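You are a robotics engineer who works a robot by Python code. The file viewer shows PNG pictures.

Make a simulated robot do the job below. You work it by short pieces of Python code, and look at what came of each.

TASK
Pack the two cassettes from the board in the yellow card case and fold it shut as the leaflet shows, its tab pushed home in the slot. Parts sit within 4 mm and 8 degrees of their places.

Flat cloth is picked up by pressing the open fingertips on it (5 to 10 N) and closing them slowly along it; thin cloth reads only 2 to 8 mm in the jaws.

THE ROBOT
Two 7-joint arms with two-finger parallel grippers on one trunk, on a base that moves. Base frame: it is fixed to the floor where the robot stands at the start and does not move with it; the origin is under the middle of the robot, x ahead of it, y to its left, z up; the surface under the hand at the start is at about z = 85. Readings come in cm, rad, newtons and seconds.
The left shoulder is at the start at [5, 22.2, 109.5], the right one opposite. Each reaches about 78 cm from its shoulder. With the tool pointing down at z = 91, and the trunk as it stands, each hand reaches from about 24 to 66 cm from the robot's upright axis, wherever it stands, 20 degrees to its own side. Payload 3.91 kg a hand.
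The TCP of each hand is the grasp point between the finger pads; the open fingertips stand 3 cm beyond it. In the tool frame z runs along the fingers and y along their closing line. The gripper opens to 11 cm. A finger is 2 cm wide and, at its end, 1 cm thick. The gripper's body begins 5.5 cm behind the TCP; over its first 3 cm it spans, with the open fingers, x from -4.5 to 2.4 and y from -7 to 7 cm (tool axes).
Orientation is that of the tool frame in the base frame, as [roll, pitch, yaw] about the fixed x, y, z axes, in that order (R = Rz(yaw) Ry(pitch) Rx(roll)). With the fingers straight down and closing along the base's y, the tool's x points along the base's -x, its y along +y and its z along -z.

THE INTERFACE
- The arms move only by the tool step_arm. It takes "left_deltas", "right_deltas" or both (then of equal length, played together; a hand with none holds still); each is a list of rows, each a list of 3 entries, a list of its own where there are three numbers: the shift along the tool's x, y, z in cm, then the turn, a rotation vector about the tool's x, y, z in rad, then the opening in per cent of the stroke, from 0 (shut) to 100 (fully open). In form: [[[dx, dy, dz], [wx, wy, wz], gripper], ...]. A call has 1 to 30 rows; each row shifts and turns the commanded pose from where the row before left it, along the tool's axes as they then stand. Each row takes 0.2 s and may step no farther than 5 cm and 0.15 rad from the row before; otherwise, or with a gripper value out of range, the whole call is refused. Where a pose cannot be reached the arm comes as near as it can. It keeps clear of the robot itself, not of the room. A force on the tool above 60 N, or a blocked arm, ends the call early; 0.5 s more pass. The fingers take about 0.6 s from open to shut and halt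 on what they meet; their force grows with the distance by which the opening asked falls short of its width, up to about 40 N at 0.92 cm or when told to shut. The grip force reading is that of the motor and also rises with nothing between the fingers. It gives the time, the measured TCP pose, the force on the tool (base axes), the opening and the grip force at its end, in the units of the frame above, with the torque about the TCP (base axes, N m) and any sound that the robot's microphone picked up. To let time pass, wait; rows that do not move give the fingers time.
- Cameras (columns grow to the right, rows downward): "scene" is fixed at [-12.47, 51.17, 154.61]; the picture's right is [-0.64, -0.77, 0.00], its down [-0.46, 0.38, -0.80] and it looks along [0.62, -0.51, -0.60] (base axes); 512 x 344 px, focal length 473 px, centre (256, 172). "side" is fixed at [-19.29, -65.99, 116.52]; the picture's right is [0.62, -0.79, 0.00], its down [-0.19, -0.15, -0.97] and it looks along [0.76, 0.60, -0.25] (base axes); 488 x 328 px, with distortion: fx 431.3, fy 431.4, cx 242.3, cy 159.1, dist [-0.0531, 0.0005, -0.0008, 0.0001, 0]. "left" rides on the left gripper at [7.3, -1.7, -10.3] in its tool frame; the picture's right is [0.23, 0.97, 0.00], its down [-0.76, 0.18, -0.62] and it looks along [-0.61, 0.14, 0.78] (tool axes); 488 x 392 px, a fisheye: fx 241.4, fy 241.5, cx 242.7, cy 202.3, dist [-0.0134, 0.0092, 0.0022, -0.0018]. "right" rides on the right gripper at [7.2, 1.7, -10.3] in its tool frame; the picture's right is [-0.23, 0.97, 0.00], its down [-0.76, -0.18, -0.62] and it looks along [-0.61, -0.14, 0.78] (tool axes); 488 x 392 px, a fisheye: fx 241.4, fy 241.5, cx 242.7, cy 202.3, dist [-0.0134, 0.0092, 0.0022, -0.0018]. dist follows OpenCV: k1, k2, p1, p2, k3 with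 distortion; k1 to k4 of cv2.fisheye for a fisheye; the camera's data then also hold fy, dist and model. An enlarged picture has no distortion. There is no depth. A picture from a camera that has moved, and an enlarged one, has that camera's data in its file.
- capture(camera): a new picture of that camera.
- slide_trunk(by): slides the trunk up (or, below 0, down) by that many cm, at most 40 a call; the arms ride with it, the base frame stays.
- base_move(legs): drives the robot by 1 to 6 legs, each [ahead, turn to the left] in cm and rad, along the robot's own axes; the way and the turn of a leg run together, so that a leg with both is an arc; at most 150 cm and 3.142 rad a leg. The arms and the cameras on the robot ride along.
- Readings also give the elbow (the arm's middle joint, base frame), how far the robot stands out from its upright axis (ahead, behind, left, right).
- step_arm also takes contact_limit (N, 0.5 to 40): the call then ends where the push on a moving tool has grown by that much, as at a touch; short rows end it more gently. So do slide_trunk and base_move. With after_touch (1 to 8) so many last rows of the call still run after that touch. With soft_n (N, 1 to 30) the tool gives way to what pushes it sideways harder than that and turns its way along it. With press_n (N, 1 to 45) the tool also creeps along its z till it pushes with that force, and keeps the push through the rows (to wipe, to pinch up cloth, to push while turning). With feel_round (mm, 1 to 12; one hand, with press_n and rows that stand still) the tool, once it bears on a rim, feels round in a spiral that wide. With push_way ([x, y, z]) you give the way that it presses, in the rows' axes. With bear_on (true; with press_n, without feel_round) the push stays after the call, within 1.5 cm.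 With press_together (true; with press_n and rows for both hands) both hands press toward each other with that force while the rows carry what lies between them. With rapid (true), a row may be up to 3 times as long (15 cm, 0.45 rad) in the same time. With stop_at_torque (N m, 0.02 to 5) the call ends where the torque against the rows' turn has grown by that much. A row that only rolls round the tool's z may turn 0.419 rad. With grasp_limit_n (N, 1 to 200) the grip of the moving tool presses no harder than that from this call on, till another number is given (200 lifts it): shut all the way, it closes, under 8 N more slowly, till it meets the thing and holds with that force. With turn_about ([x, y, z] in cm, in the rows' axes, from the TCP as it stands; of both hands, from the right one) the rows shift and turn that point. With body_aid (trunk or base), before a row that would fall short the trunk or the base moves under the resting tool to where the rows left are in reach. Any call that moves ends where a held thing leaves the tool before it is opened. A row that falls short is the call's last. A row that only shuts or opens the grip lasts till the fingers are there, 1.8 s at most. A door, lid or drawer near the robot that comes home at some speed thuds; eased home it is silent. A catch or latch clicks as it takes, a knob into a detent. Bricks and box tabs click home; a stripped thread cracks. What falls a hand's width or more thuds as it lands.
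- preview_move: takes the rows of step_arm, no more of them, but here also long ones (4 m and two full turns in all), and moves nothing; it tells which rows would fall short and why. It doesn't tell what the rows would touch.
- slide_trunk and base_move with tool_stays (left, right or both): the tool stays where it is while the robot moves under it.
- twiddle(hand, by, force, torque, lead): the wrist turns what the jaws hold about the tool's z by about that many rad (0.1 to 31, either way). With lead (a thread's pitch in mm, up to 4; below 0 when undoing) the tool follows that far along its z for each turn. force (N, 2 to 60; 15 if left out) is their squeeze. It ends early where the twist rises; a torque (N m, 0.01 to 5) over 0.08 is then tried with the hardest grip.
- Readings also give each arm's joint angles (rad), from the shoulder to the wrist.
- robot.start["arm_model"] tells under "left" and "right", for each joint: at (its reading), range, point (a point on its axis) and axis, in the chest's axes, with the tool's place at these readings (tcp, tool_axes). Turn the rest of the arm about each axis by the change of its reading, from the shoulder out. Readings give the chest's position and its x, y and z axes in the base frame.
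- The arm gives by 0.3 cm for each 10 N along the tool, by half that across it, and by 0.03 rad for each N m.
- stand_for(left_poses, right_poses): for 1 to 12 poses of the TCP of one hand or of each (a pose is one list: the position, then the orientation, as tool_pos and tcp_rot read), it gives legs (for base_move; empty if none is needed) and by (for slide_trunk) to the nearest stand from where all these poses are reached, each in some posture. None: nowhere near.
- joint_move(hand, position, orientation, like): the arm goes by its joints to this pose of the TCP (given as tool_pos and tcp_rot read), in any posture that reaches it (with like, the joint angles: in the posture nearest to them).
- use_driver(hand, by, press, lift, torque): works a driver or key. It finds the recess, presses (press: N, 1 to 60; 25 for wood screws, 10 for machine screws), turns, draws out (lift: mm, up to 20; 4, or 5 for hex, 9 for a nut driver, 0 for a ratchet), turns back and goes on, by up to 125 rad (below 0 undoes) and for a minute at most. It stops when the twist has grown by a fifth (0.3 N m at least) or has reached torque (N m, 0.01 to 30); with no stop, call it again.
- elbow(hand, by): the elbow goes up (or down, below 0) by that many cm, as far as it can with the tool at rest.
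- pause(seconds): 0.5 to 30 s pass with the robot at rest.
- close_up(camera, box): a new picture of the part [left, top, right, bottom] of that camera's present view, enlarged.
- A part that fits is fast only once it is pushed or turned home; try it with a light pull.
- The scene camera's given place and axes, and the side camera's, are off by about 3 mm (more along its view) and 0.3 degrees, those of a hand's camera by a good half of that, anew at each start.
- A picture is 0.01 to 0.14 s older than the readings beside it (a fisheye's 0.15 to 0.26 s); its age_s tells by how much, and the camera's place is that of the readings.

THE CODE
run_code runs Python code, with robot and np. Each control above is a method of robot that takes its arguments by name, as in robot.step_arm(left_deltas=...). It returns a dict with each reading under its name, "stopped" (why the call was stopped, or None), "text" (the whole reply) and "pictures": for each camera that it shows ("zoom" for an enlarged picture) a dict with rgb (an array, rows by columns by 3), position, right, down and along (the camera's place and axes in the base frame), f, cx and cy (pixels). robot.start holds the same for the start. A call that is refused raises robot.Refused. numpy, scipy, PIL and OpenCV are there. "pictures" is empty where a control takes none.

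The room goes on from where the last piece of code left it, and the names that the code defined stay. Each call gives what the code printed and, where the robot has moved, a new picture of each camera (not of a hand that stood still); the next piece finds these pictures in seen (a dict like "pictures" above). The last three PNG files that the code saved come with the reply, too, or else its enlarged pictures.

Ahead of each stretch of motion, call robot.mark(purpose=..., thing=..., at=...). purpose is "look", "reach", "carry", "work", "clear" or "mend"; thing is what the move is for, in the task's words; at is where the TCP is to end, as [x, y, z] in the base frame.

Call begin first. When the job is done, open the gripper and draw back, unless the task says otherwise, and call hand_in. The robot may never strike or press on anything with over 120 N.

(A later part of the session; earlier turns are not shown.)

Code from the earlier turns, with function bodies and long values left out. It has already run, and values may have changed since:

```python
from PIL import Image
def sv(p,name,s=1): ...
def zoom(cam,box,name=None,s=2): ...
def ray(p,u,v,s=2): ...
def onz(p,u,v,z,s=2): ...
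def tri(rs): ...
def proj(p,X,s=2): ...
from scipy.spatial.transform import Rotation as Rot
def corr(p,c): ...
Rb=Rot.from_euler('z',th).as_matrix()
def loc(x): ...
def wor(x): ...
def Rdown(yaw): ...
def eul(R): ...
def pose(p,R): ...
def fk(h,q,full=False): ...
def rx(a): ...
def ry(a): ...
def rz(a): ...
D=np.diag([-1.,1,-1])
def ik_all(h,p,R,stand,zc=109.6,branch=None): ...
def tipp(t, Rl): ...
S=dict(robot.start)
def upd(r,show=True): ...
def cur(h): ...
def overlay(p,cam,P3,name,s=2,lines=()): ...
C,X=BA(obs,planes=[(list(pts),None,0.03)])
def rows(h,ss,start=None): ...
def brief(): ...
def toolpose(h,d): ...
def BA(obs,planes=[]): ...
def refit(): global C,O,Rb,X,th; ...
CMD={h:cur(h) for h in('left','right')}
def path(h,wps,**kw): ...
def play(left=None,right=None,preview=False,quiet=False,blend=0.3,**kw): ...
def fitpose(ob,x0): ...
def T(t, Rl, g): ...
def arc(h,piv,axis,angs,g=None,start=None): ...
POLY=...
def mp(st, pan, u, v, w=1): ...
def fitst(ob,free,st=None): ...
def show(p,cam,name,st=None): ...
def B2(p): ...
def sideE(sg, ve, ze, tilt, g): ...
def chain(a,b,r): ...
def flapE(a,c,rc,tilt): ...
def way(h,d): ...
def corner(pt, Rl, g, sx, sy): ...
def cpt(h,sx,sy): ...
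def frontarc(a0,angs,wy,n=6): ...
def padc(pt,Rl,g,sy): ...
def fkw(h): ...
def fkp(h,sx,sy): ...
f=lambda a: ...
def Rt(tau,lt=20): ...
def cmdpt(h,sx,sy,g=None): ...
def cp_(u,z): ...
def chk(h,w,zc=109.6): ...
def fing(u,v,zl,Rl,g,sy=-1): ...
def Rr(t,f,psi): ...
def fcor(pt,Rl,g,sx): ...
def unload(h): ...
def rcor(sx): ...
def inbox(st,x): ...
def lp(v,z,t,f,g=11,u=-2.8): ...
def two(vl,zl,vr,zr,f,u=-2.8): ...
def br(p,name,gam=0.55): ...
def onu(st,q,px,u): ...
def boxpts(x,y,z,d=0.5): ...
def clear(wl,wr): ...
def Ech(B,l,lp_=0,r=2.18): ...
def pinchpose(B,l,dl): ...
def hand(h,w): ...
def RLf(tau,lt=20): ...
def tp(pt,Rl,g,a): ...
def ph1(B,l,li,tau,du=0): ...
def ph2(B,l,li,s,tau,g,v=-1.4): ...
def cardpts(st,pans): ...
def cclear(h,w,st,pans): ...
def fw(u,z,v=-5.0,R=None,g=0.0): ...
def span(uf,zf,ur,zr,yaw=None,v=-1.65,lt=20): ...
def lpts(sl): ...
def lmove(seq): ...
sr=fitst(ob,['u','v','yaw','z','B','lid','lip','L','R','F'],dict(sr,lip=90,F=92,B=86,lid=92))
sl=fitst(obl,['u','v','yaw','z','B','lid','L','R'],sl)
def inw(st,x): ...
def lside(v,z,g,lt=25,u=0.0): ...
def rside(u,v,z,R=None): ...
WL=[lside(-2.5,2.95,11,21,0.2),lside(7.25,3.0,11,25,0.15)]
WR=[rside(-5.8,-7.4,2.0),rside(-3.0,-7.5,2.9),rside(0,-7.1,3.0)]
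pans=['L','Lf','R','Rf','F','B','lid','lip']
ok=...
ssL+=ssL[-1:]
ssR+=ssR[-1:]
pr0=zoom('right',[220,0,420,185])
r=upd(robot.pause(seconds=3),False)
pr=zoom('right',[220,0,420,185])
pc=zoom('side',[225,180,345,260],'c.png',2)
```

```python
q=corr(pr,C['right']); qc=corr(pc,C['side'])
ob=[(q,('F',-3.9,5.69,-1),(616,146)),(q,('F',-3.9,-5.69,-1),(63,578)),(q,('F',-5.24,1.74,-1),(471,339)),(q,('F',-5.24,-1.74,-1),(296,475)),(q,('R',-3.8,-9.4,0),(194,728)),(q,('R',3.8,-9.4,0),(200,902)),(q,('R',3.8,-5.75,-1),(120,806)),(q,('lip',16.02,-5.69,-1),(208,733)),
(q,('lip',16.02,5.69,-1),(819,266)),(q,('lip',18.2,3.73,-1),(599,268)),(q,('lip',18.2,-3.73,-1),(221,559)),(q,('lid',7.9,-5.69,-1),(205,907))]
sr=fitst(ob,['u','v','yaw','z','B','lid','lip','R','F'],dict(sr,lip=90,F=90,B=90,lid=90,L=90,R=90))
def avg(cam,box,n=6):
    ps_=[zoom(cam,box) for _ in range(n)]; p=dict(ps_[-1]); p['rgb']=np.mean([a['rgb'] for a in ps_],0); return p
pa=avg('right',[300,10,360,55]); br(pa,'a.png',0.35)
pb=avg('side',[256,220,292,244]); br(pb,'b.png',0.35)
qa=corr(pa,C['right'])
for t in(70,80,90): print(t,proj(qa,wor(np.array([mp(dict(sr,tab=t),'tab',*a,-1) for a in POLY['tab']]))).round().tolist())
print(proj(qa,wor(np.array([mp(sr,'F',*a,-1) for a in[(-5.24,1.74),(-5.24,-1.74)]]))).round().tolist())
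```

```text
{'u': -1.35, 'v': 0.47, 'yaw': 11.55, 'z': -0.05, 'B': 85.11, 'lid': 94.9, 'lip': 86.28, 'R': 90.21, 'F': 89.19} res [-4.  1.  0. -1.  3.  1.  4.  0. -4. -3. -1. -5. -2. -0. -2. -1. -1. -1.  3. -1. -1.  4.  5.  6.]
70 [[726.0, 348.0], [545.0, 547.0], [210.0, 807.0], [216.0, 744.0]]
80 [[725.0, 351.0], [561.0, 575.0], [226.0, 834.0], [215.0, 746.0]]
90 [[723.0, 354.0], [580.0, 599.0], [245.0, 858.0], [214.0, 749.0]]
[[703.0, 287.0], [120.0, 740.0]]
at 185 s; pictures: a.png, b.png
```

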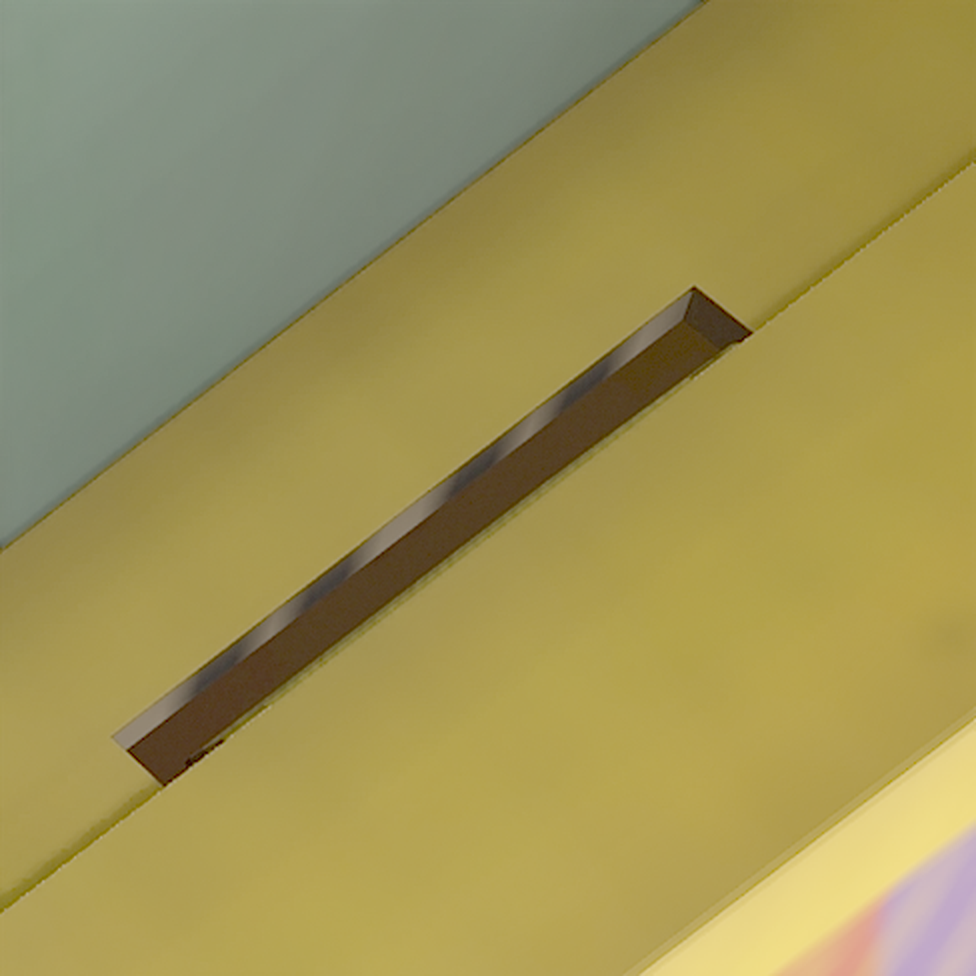

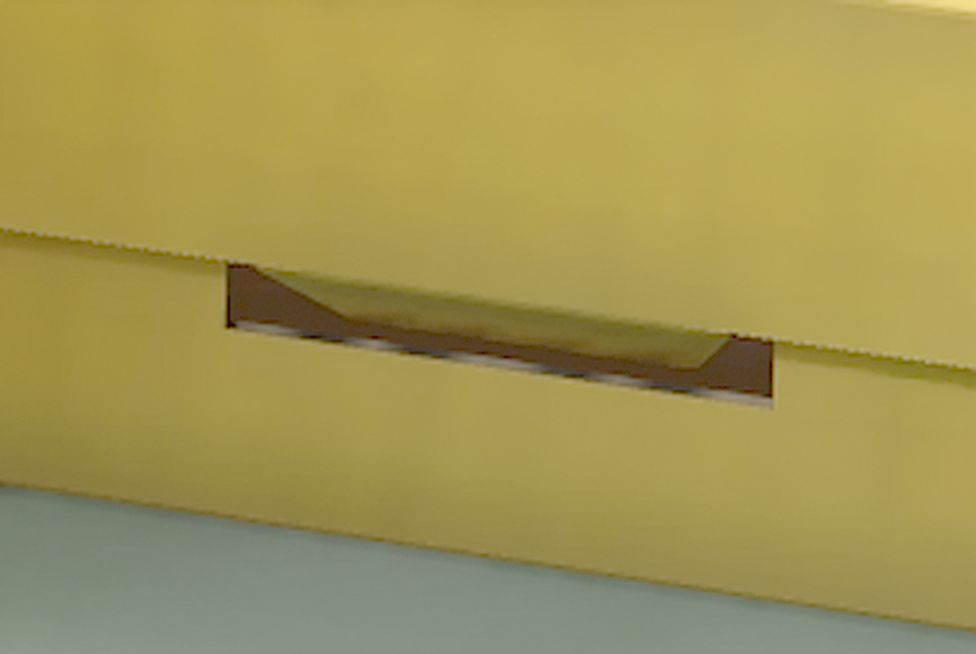

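```python
qb=corr(pb,C['side'])
obc=[(qc,('F',-3.9,5.69,-1),(141,452)),(qc,('F',-3.9,-5.69,-1),(671,532)),(qc,('lip',16.02,5.69,-1),(138,275)),(qc,('lid',7.9,5.69,-1),(264,154)),(qc,('lid',7.9,-5.69,-1),(756,212)),(qc,('lip',16.02,-5.69,-1),(676,348)),(qc,('lip',18.2,3.73,-1),(227,390)),(qc,('lip',18.2,-3.73,-1),(577,438)),
(qb,('F',-5.24,1.74,-1),(227,327)),(qb,('F',-5.24,-1.74,-1),(772,407)),(qb,('tab',19.1,1.07,-1),(347,317)),(qb,('tab',19.1,-1.07,-1),(700,368))]
s2=fitst(obc,['u','v','yaw','z','B','lid','lip','F','tab'],dict(sr,tab=60))
z0=dict(s2,u=0,v=0,yaw=0,z=0); print(mp(z0,'tab',18.2,0,0),mp(z0,'tab',19.1,0,1),mp(z0,'tab',19.1,0,-1))
pz=zoom('right',[240,45,410,205]); p,R=cur('right')
Ro=Rb@Rot.from_euler('zyx',[0.89,-42.32,27.34],degrees=True).as_matrix()@D.T; po=np.array([34.76,-37.28,88.16]); Q=Ro@R.T
old=dict(pz,position=po+Q@(np.array(pz['position'])-p),right=Q@pz['right'],down=Q@pz['down'],along=Q@pz['along']); q=corr(old,C['right'])
ob=[(q,('F',-3.9,5.69,-1),(628,201)),(q,('F',-3.9,-5.69,-1),(44,711)),(q,('F',-7.69,5.69,-1),(806,378)),(q,('F',-5.24,1.74,-1),(455,454)),(q,('F',-5.24,-1.74,-1),(271,606)),(q,('lip',16.02,-5.69,-1),(181,877)),
(q,('lip',16.02,5.69,-1),(826,381)),(q,('lip',18.2,3.73,-1),(592,379)),(q,('lip',18.2,-3.73,-1),(194,707)),(q,('tab',19.1,1.07,-1),(420,495)),(q,('tab',19.1,-1.07,-1),(302,593))]
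s3=fitst(ob,['u','v','yaw','z','B','lid','lip','F','tab'],dict(sr,tab=60))
z0=dict(s3,u=0,v=0,yaw=0,z=0); print(mp(z0,'tab',18.2,0,0),mp(z0,'tab',19.1,0,1))
p1=zoom('scene',[105,185,135,205]); br(p1,'a.png',0.8)
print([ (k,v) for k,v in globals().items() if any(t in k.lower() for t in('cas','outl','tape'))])
```

```text
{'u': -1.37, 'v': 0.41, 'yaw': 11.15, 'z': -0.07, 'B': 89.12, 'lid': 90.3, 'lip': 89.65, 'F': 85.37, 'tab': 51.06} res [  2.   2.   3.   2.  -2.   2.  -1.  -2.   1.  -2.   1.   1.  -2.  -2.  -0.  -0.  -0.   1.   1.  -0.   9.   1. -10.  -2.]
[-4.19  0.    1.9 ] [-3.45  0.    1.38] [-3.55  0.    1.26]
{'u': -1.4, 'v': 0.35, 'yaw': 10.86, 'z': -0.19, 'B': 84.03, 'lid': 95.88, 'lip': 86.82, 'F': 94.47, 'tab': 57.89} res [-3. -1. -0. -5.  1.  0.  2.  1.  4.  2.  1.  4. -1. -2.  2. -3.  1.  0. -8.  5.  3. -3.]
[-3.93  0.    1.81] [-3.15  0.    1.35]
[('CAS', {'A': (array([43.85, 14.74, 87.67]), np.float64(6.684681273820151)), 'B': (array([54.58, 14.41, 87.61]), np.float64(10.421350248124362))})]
at 185 s; pictures: a.png
```

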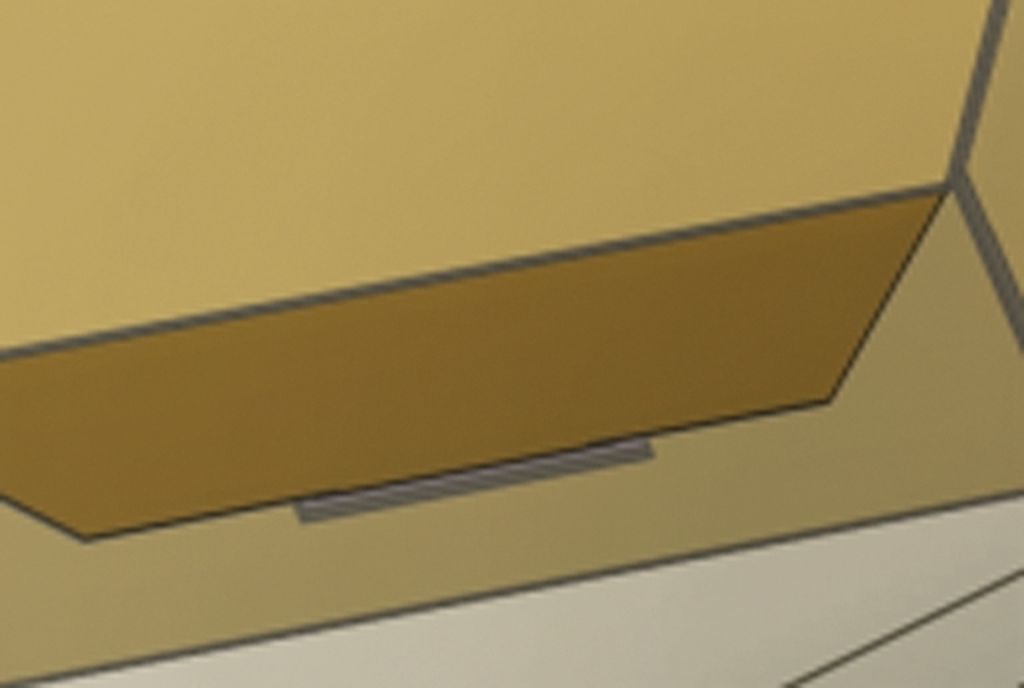

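```python
sl.update(u=-1.38,v=0.43,yaw=11.2,z=0.0)
def ltop(u,v,z,tau=-4): return tp(inw(sl,[u,v,z]),rz(sl['yaw'])@Rt(tau,25),3.0,[0.95,-1.9,3])
p,R=cur('left'); print(inbox(sl,p+R@[0.95,-1.9,3]))
W=[ltop(-2.2,8.0,4.9,-1.5),ltop(-3.2,3.0,5.0),ltop(-3.3,2.5,4.45)]
ss=path('left',W,n=8,rnd=0.3)
assert play(left=ss,preview=True)
robot.mark(purpose='reach',thing='lid of the card case',at=[float(v) for v in ss[-1][0]])
r=play(left=ss)
ss=path('left',[ltop(-3.3,2.5,3.55)],n=6); ss+=ss[-1:]*3
robot.mark(purpose='work',thing='lid and tab of the card case',at=[float(v) for v in ss[-1][0]])
r=play(left=ss,blend=0,contact_limit=9)
print(S.get('left_mean force'))
pb=avg('side',[256,220,292,244]); br(pb,'b.png',0.35)
pc=zoom('side',[225,180,345,260],'c.png',2)
pr=zoom('right',[220,0,420,185]); br(pr,'a.png',0.5)
```

```text
[-1.9   9.19  2.55]
every row is in reach
left err [-0.04 -0.01  0.  ] [-0.27  0.16  0.11]
t 186.6 stopped None []
left tcp [ 37.14 -25.73  92.7 ] tip(box) [-3.15  1.74  4.99] rot [-81.27  -8.16 -24.21] F [-0.53 -0.24  0.4 ] M [-0.01  0.   -0.02] gap 3.01 0.1 q [1.738, 0.492, -1.716, 2.185, 1.279, -1.175, 0.857]
right tcp [ 41.62 -37.44  90.38] tip(box) [ 1.32 -7.77  3.34] rot [ 11.91 -34.47  34.34] F [1.03 0.19 0.6 ] M [-0.   -0.02  0.  ] gap 0.0 30.3 q [1.682, 0.939, -1.918, 2.005, -1.475, 0.496, -2.663]
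left err [-0.19 -0.03  0.31] [-0.4  -0.03 -0.16]
t 188.6 stopped stopped in row 7 (left hand): the force on the tool changed by as much as was asked; the commanded pose now lies on the row's line, as far along as the tool got ["stopped in row 7 (left hand): the force on the tool changed by as much as was asked; the commanded pose now lies on the row's line, as far along as the tool got"]
left tcp [ 37.   -25.76  92.11] tip(box) [-3.29  1.71  4.41] rot [-81.6   -8.21 -24.4 ] F [0.14 0.39 2.6 ] M [-0.01  0.03 -0.03] gap 3.01 0.0 q [1.726, 0.49, -1.724, 2.19, 1.253, -1.173, 0.866]
right tcp [ 41.61 -37.44  90.38] tip(box) [ 1.3  -7.78  3.33] rot [ 11.8  -34.3   34.16] F [-0.04 -0.4  -0.2 ] M [ 0.    0.03 -0.01] gap 0.0 30.5 q [1.682, 0.939, -1.918, 2.005, -1.475, 0.496, -2.663]
[-0.26, 0.03, -0.07]
at 189 s; pictures: scene, left, side, b.png, c.png, a.png
```

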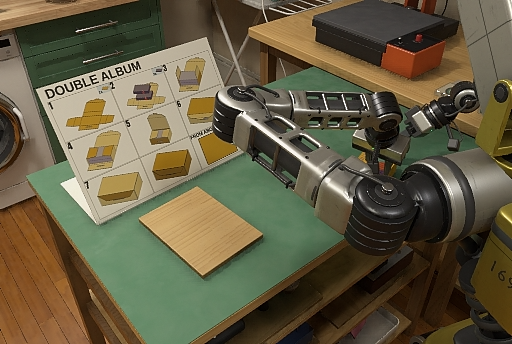

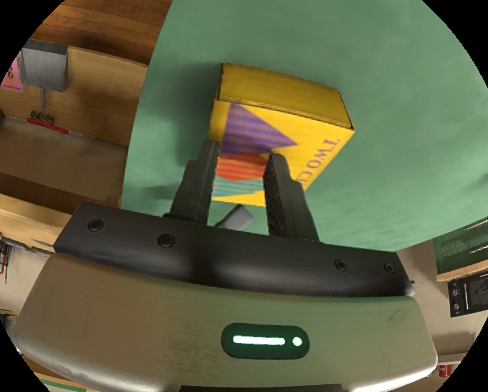

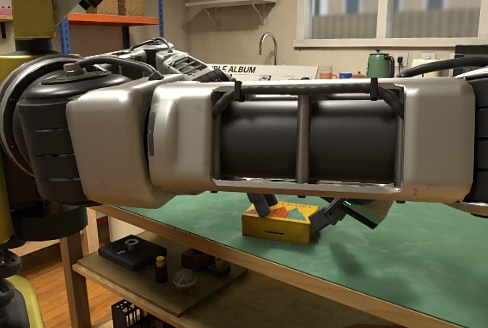

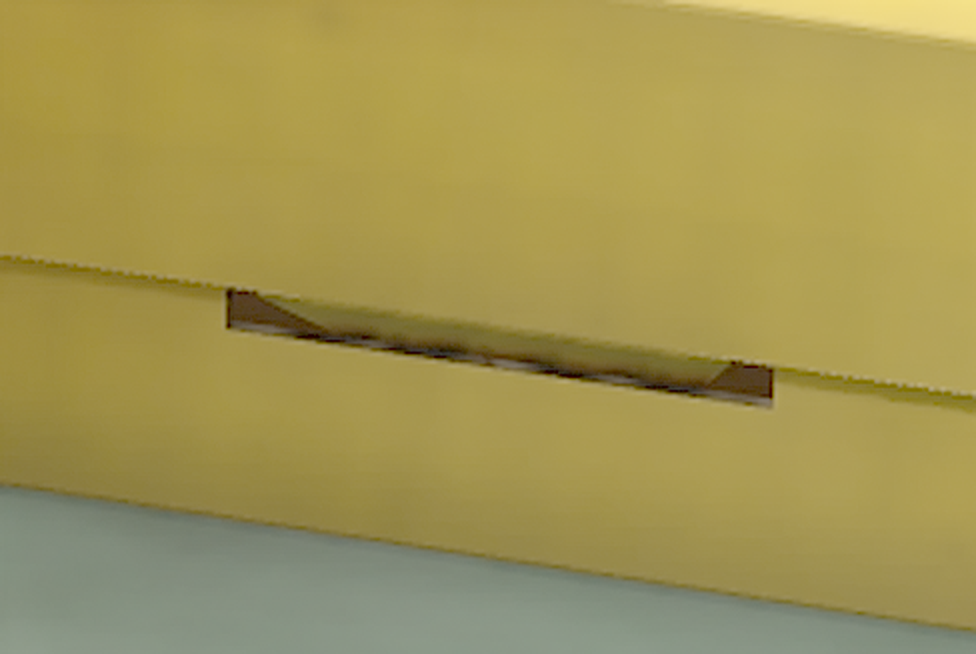

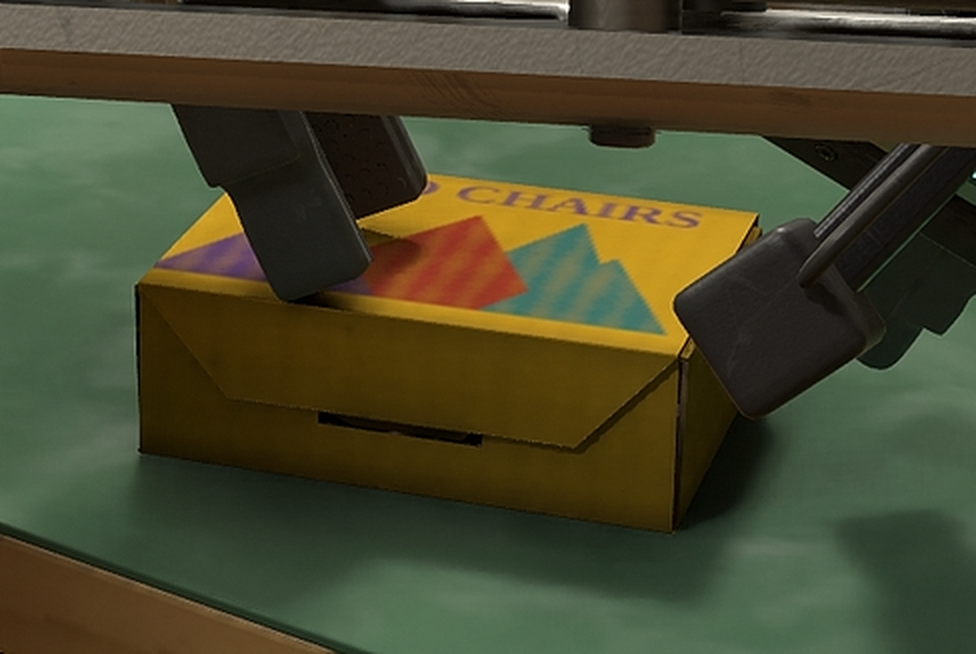

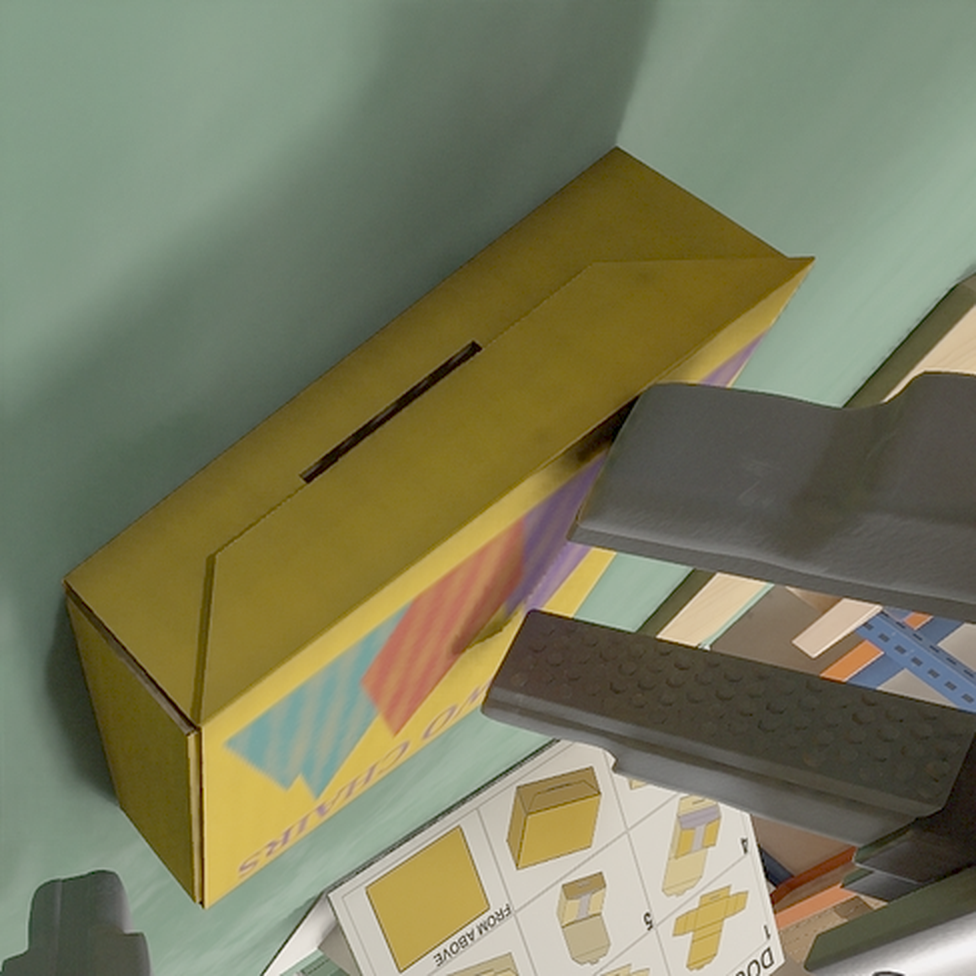

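```python
pb_pressed=pb
ss=path('left',[ltop(-3.3,2.6,5.4)],n=4); ss+=ss[-1:]
robot.mark(purpose='clear',thing='lid of the card case',at=[float(v) for v in ss[-1][0]])
r=play(left=ss)
pb=avg('side',[256,220,292,244]); br(pb,'b.png',0.35)
pl=avg('left',[195,45,365,205]); br(pl,'c.png',0.6)
pr=avg('right',[225,45,325,170]); br(pr,'a.png',0.5)
```

```text
left err [ 0.01  0.01 -0.07] [ 0.28 -0.12  0.01]
t 189.9 stopped None []
left tcp [ 37.16 -25.61  93.58] tip(box) [-3.11  1.88  5.86] rot [-81.5   -8.42 -23.73] F [-0.48  0.25  0.  ] M [-0.01 -0.01  0.01] gap 3.01 0.0 q [1.756, 0.492, -1.695, 2.183, 1.311, -1.197, 0.843]
right tcp [ 41.62 -37.45  90.39] tip(box) [ 1.31 -7.78  3.35] rot [ 11.93 -34.45  34.3 ] F [-0.03 -0.3  -0.5 ] M [-0.   -0.01 -0.02] gap 0.0 30.4 q [1.682, 0.939, -1.918, 2.005, -1.475, 0.496, -2.663]
at 190 s; pictures: scene, left, side, b.png, c.png, a.png
```

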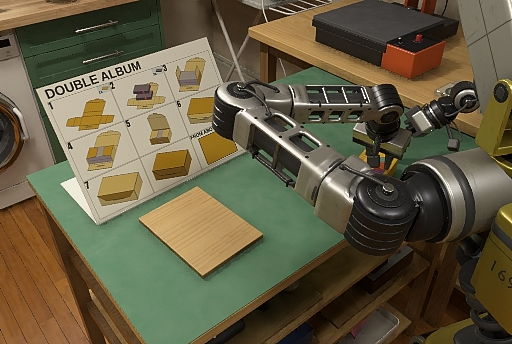

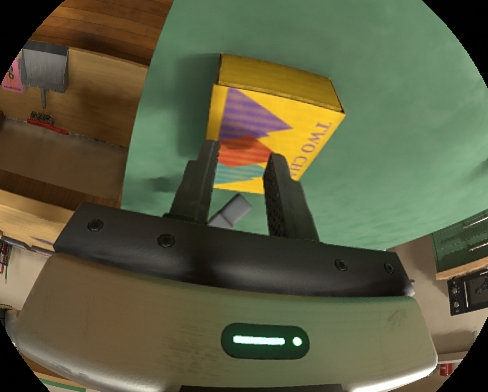

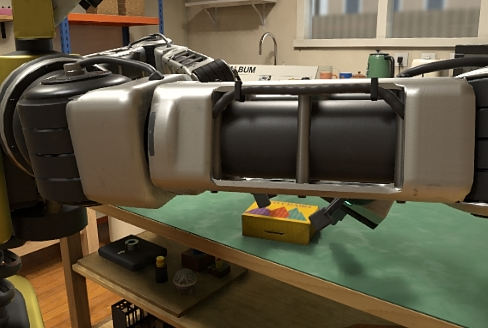

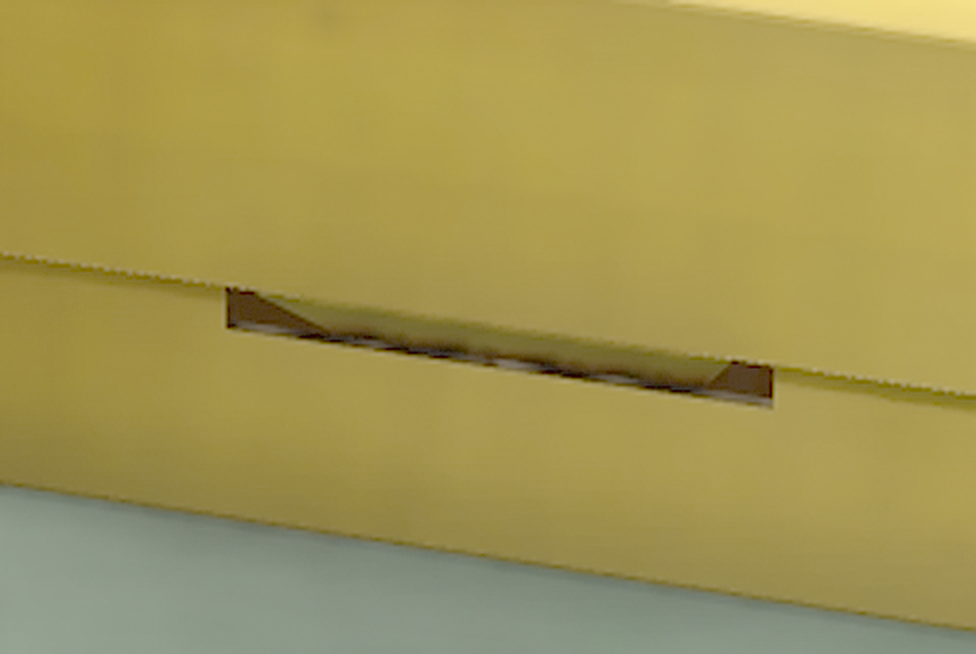

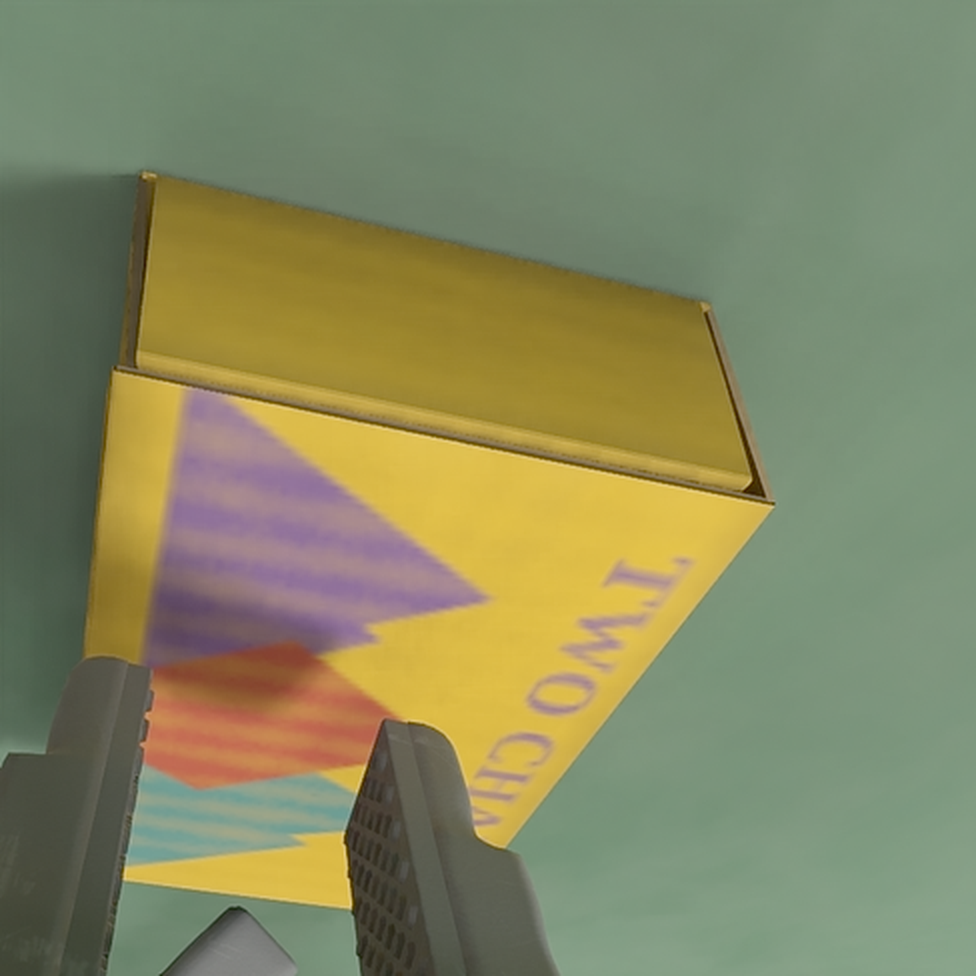

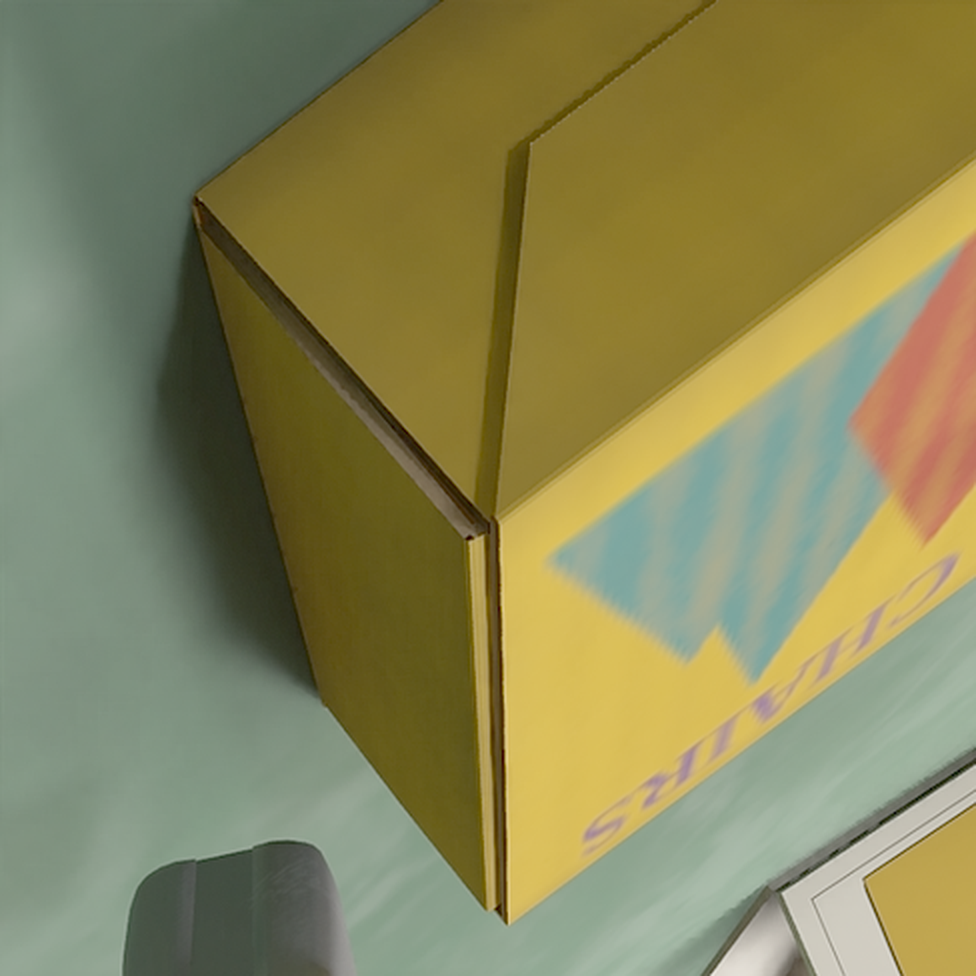

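```python
r0=robot.capture(camera='right')['pictures']['right']
def rot(p,name,ang,gam=0.8):
    im=Image.fromarray(((np.asarray(p['rgb'])/255.)**gam*255).astype(np.uint8)); im=im.resize((im.width*2,im.height*2),Image.LANCZOS); im.rotate(ang,Image.BICUBIC).save(name)
L1=avg('right',[374,124,404,158]); rot(L1,'a.png',180)
L2=avg('right',[358,186,396,222]); rot(L2,'b.png',180)
L3=avg('scene',[145,146,191,186]); br(L3,'c.png',0.7)
```

```text
at 190 s; pictures: a.png, b.png, c.png
```

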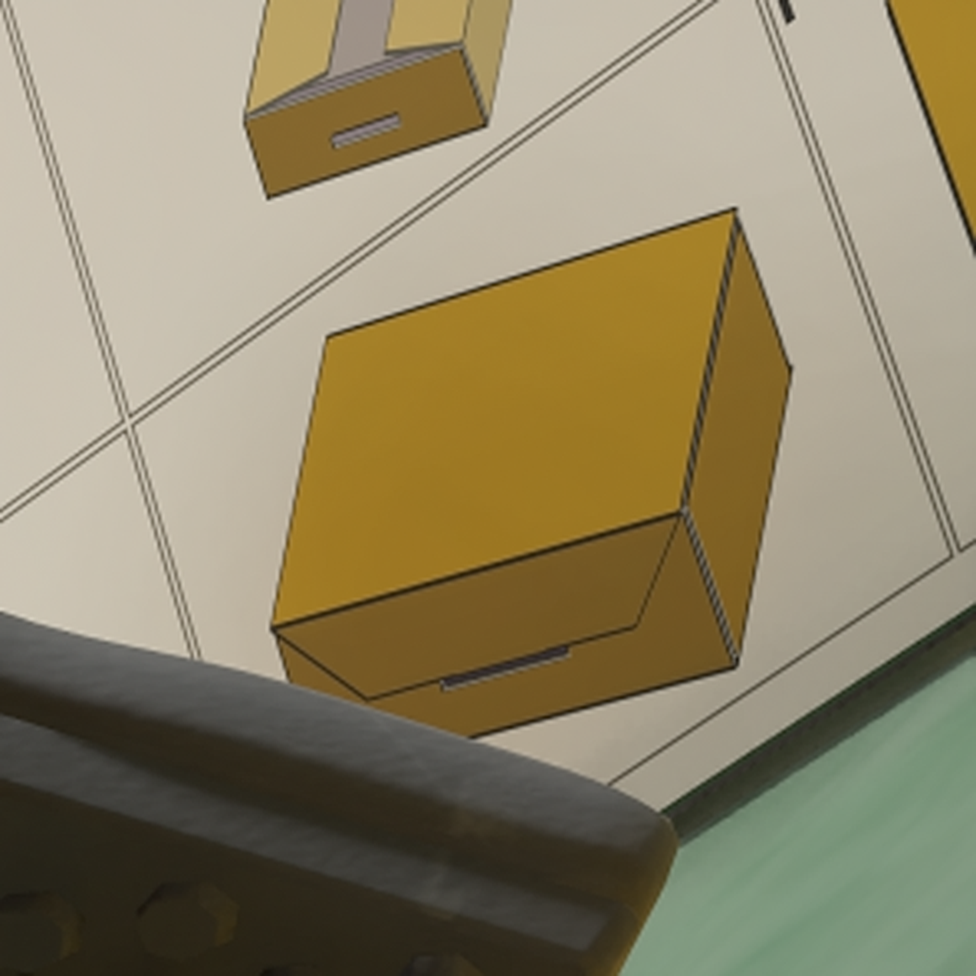

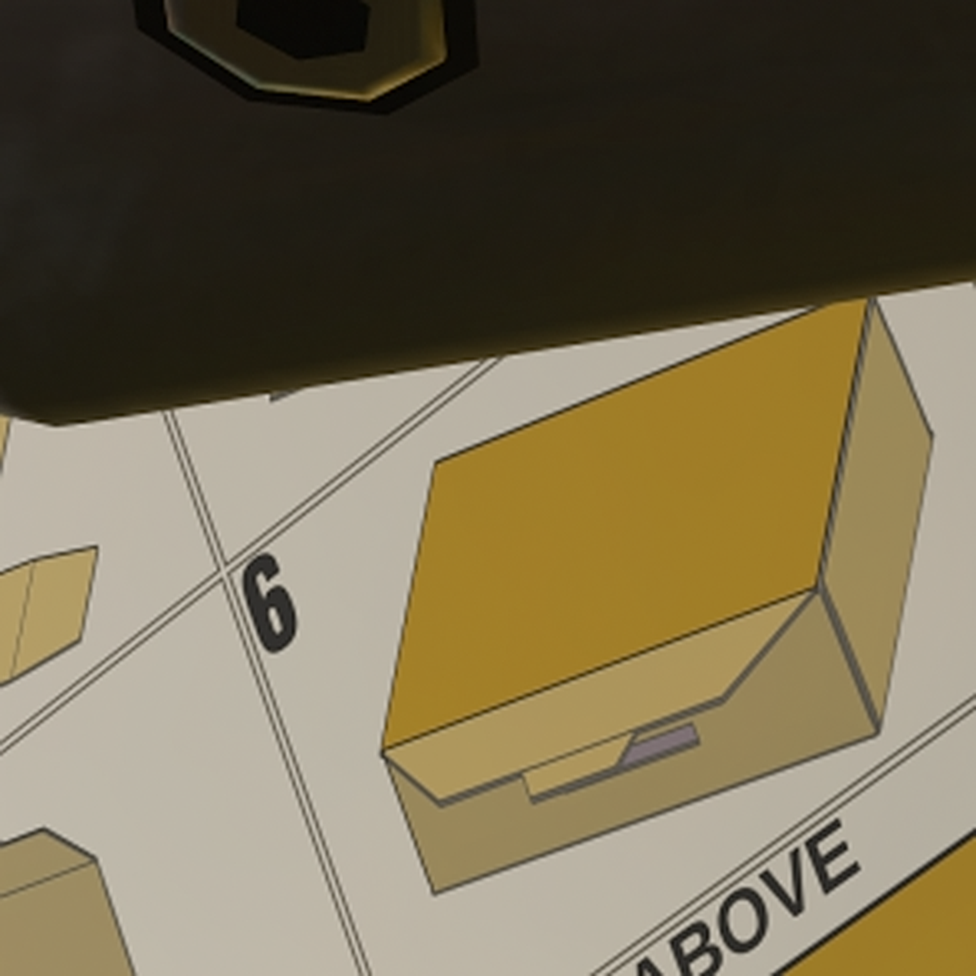

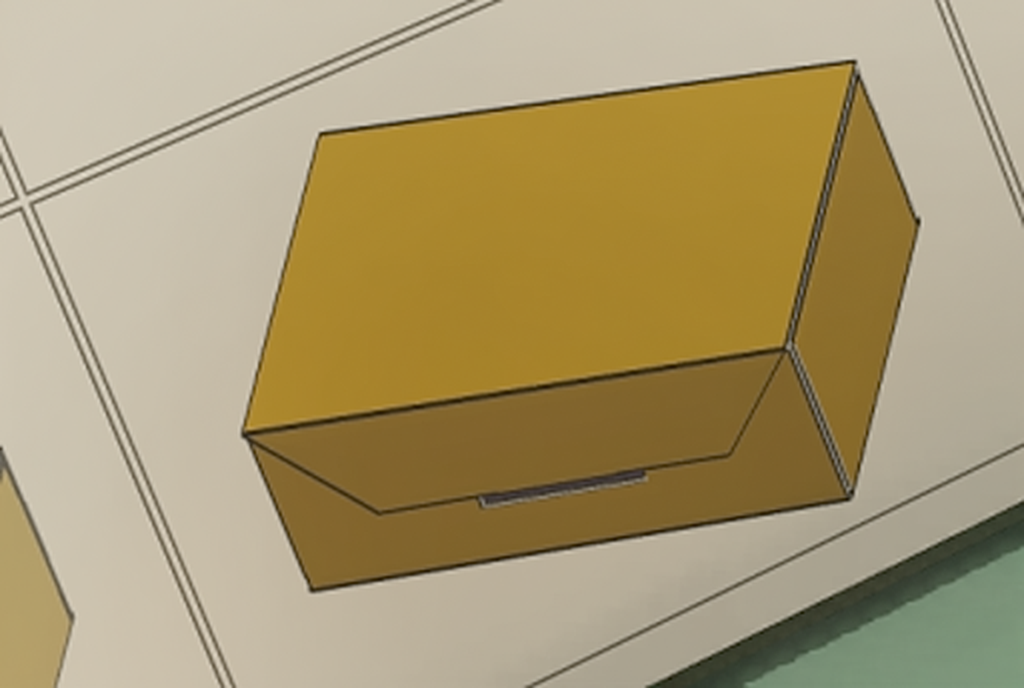

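```python
ql=corr(pl,C['left']); q=corr(pr,C['right'])
obl=[(ql,('F',-3.9,5.69,0),(144,176)),(ql,('B',3.9,5.69,0),(706,306)),(ql,('L',-3.8,9.4,-1),(137,350)),(ql,('L',3.8,9.4,-1),(751,477)),(ql,('lid',7.9,5.69,-1),(773,505)),(ql,('lid',16.02,5.69,-1),(115,372)),(ql,('L',-3.8,5.75,-1),(157,177))]
sl=fitst(obl,['u','v','yaw','z','B','lid','L'],dict(sl,B=88,lid=92,L=90,F=90,R=90,lip=90))
ob=[(q,('F',-3.9,-5.69,-1),(196,192)),(q,('R',-3.8,-9.4,0),(473,534)),(q,('R',3.8,-9.4,-1),(487,911)),(q,('R',3.8,-5.75,-1),(323,701)),(q,('lip',16.02,-5.69,-1),(495,517)),(q,('lip',18.2,-3.73,-1),(532,143)),(q,('lid',7.9,-5.69,-1),(509,925))]
sr=fitst(ob,['u','v','z','B','lid','lip','R'],dict(sr,yaw=11.3,F=90))
for s_ in(sl,sr): s_.update(Lf=90,Rf=90,F=90,tab=52)
eN=np.array([0,0.747,-0.665]); eT=np.array([0,-0.665,-0.747])   # outward normal / downward direction of the lip's left edge
RE=rz(sl['yaw'])@Rt(0,41.7)
def lend(du,dn,g,dt=0.0):   # front pad's upper tip corner: du in front of the wall, dn off the lip's edge
    return tp(inw(sl,np.array([-3.975-du,3.73,1.68])+eN*dn+eT*(dt-0.45)),RE,g,[-1,-g/2,3])
def RP(f,t): return rz(sr['yaw'])@ry(-f)@rx(t)@rz(-90)@D
def rtop(u,v,z,f=0,t=40,g=4.0): return tp(inw(sr,[u,v,z]),RP(f,t),g,[-1,0,3])
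w=lend(0.5,0.5,10.6); print(inbox(sl,w[0]+w[1]@[1,-5.3,3]),chk('left',w)[0],chk('right',rtop(-0.7,0,4))[0],[clear(lend(0,0,10.6),rtop(-0.7,v,4)) for v in(-1,0,1)])
WL=[tp(inw(sl,[-0.5,6.0,5.6]),rz(sl['yaw'])@Rt(-2,32),10.6,[0,0,3]),lend(1.1,0.7,10.6,-3.2),lend(0.7,0.5,10.6)]
ssL=path('left',WL,n=13,rnd=0.4); ssL=[(p,R,10.6) for p,R,g in ssL]
WR=[tp(inw(sr,[0.6,-7.6,5.8]),rz(sr['yaw'])@Rr(30,30,-22),1.5,[0,0,3]),rtop(-0.7,0,5.2,2,40),rtop(-0.7,0.3,4.4)]
ssR=path('right',WR,n=18,rnd=0.5); ssR=[(p,R,4.0 if i>3 else 0.0) for i,(p,R,g) in enumerate(ssR)]
ssL+=ssL[-1:]*5
for a_,b_ in zip(ssL,ssR): print(clear(a_,b_),cclear('left',a_,sl,pans),cclear('right',b_,sr,pans),chk('right',b_)[0])
play(left=ssL,right=ssR,preview=True)
print(max(np.linalg.norm(x[1]) for x in rows('right',ssR,CMD['right'])))
```

```text
{'u': -1.2, 'v': 0.51, 'yaw': 12.13, 'z': 0.14, 'B': 87.14, 'lid': 94.65, 'L': 89.73} res [ 4.  4. -3. -4. -1.  4.  1. -4. -0.  6. -0. -0. -0. -7.]
{'u': -1.29, 'v': 0.45, 'z': -0.07, 'B': 86.75, 'lid': 94.23, 'lip': 85.0, 'R': 89.16} res [ 1.  6. -5. -6. -2. -3. -6. -0.  3. -2. -1. -0. 10.  8.]
[-4.47  5.9   0.49] 24.7 43.5 [4.6, 3.9, 3.2]
8.0 1.69 1.5 34.8
8.7 1.56 1.4 35.3
9.9 1.48 1.54 35.9
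11.2 1.44 1.93 36.5
10.8 1.58 2.45 37.0
10.8 1.56 1.74 37.3
10.7 1.48 1.04 37.7
10.6 1.46 0.51 38.1
10.2 1.26 0.21 38.7
9.7 1.07 0.11 39.2
9.1 0.92 0.1 39.8
7.9 0.82 0.2 40.3
7.0 0.78 0.35 40.9
6.4 0.78 0.55 41.5
5.9 0.78 0.78 42.1
5.5 0.78 1.05 42.6
5.0 0.78 1.01 43.0
4.5 0.78 0.46 43.4
every row is in reach
0.10860578636483956
at 190 s; pictures: scene, side
```

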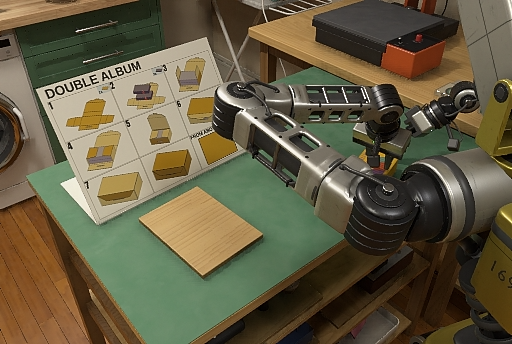

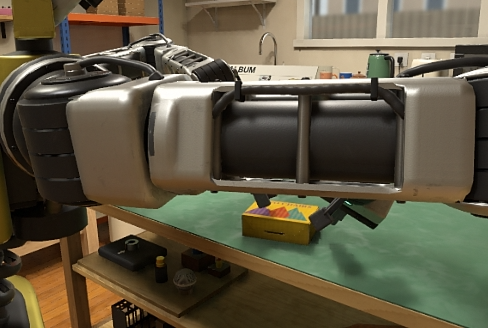

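```python
sl['yaw']=11.6; sl['u']=-1.25
RE=rz(sl['yaw'])@Rt(0,41.7)@rz(-3)
WL=[tp(inw(sl,[-0.5,6.0,5.6]),rz(sl['yaw'])@Rt(-2,32),10.6,[0,0,3]),lend(1.1,0.7,10.6,-3.2),lend(0.5,0.45,10.6)]
ssL=path('left',WL,n=15,rnd=0.4); ssL=[(p,R,10.6) for p,R,g in ssL]
WR=[tp(inw(sr,[0.6,-7.6,6.6]),rz(sr['yaw'])@Rr(30,30,-22),1.5,[0,0,3]),rtop(-0.7,0,5.6,2,40),rtop(-0.7,0.3,4.3)]
ssR=path('right',WR,n=17,rnd=0.5); ssR=[(p,R,4.0 if i>3 else 0.0) for i,(p,R,g) in enumerate(ssR)]
ssL+=ssL[-1:]*2
c=np.array([(clear(a_,b_),cclear('left',a_,sl,pans),cclear('right',b_,sr,pans),(hand('left',a_)[:,2]).min()-84.92) for a_,b_ in zip(ssL,ssR)]); print(c.min(0),c[:,2])
assert c[:,0].min()>2 and c[:,1].min()>0.4 and c[:-1,2].min()>0.5 and c[:,3].min()>0.1
assert play(left=ssL,right=ssR,preview=True)
robot.mark(purpose='mend',thing='tab of the card case',at=[float(v) for v in ssL[-1][0]])
r=play(left=ssL,right=ssR)
ss=path('right',[rtop(-0.7,0.4,3.4)],n=5); ss+=ss[-1:]*2
r=play(right=ss,blend=0)
pl=zoom('left',[110,60,400,260],'a.png',2)
pr=zoom('right',[110,30,380,230],'b.png',2)
pc=zoom('side',[215,190,315,257]); br(pc,'c.png',0.6)
```

```text
[4.4  0.58 0.36 0.2 ] [1.49 1.53 2.03 2.56 2.55 1.87 1.3  0.88 0.77 0.62 0.71 0.84 1.01 1.23 1.47 1.23 0.36]
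every row is in reach
left err [ 0.1  -0.05  0.01] [0.15 0.01 0.05]
right err [-0.01  0.19  0.07] [ 0.16  0.02 -0.22]
t 193.7 stopped None []
left tcp [ 38.32 -20.75  88.25] tip(box) [-1.47  5.83  1.  ] rot [-78.25  -7.72 -40.95] F [ 0.37 -1.25  0.2 ] M [ 0.02 -0.02  0.01] gap 10.64 0.1 q [1.494, 0.864, -1.794, 2.395, 0.777, -0.885, 0.948]
right tcp [ 39.24 -28.82  92.25] tip(box) [-2.19  1.56  4.96] rot [-81.48   7.1   39.64] F [ 0.63  0.23 -0.6 ] M [-0.02  0.   -0.04] gap 3.99 0.0 q [1.789, 0.49, -1.963, 1.599, -0.646, 1.11, -1.471]
right err [-0.13 -0.05  0.46] [ 0.53 -0.18  0.09]
t 195.2 stopped None []
left tcp [ 38.17 -20.66  88.36] tip(box) [-1.61  5.94  1.11] rot [-78.25  -7.72 -40.95] F [ 1.34 -0.65  0.7 ] M [ 0.01 -0.    0.02] gap 10.64 0.1 q [1.494, 0.864, -1.796, 2.395, 0.777, -0.885, 0.948]
right tcp [ 39.12 -28.98  91.74] tip(box) [-2.33  1.42  4.46] rot [-81.08   7.11  39.93] F [-1.68 -1.63 12.6 ] M [0.08 0.09 0.01] gap 4.0 0.1 q [1.777, 0.492, -1.96, 1.597, -0.651, 1.103, -1.482]
at 195 s; pictures: scene, right, left, side, a.png, b.png, c.png
```

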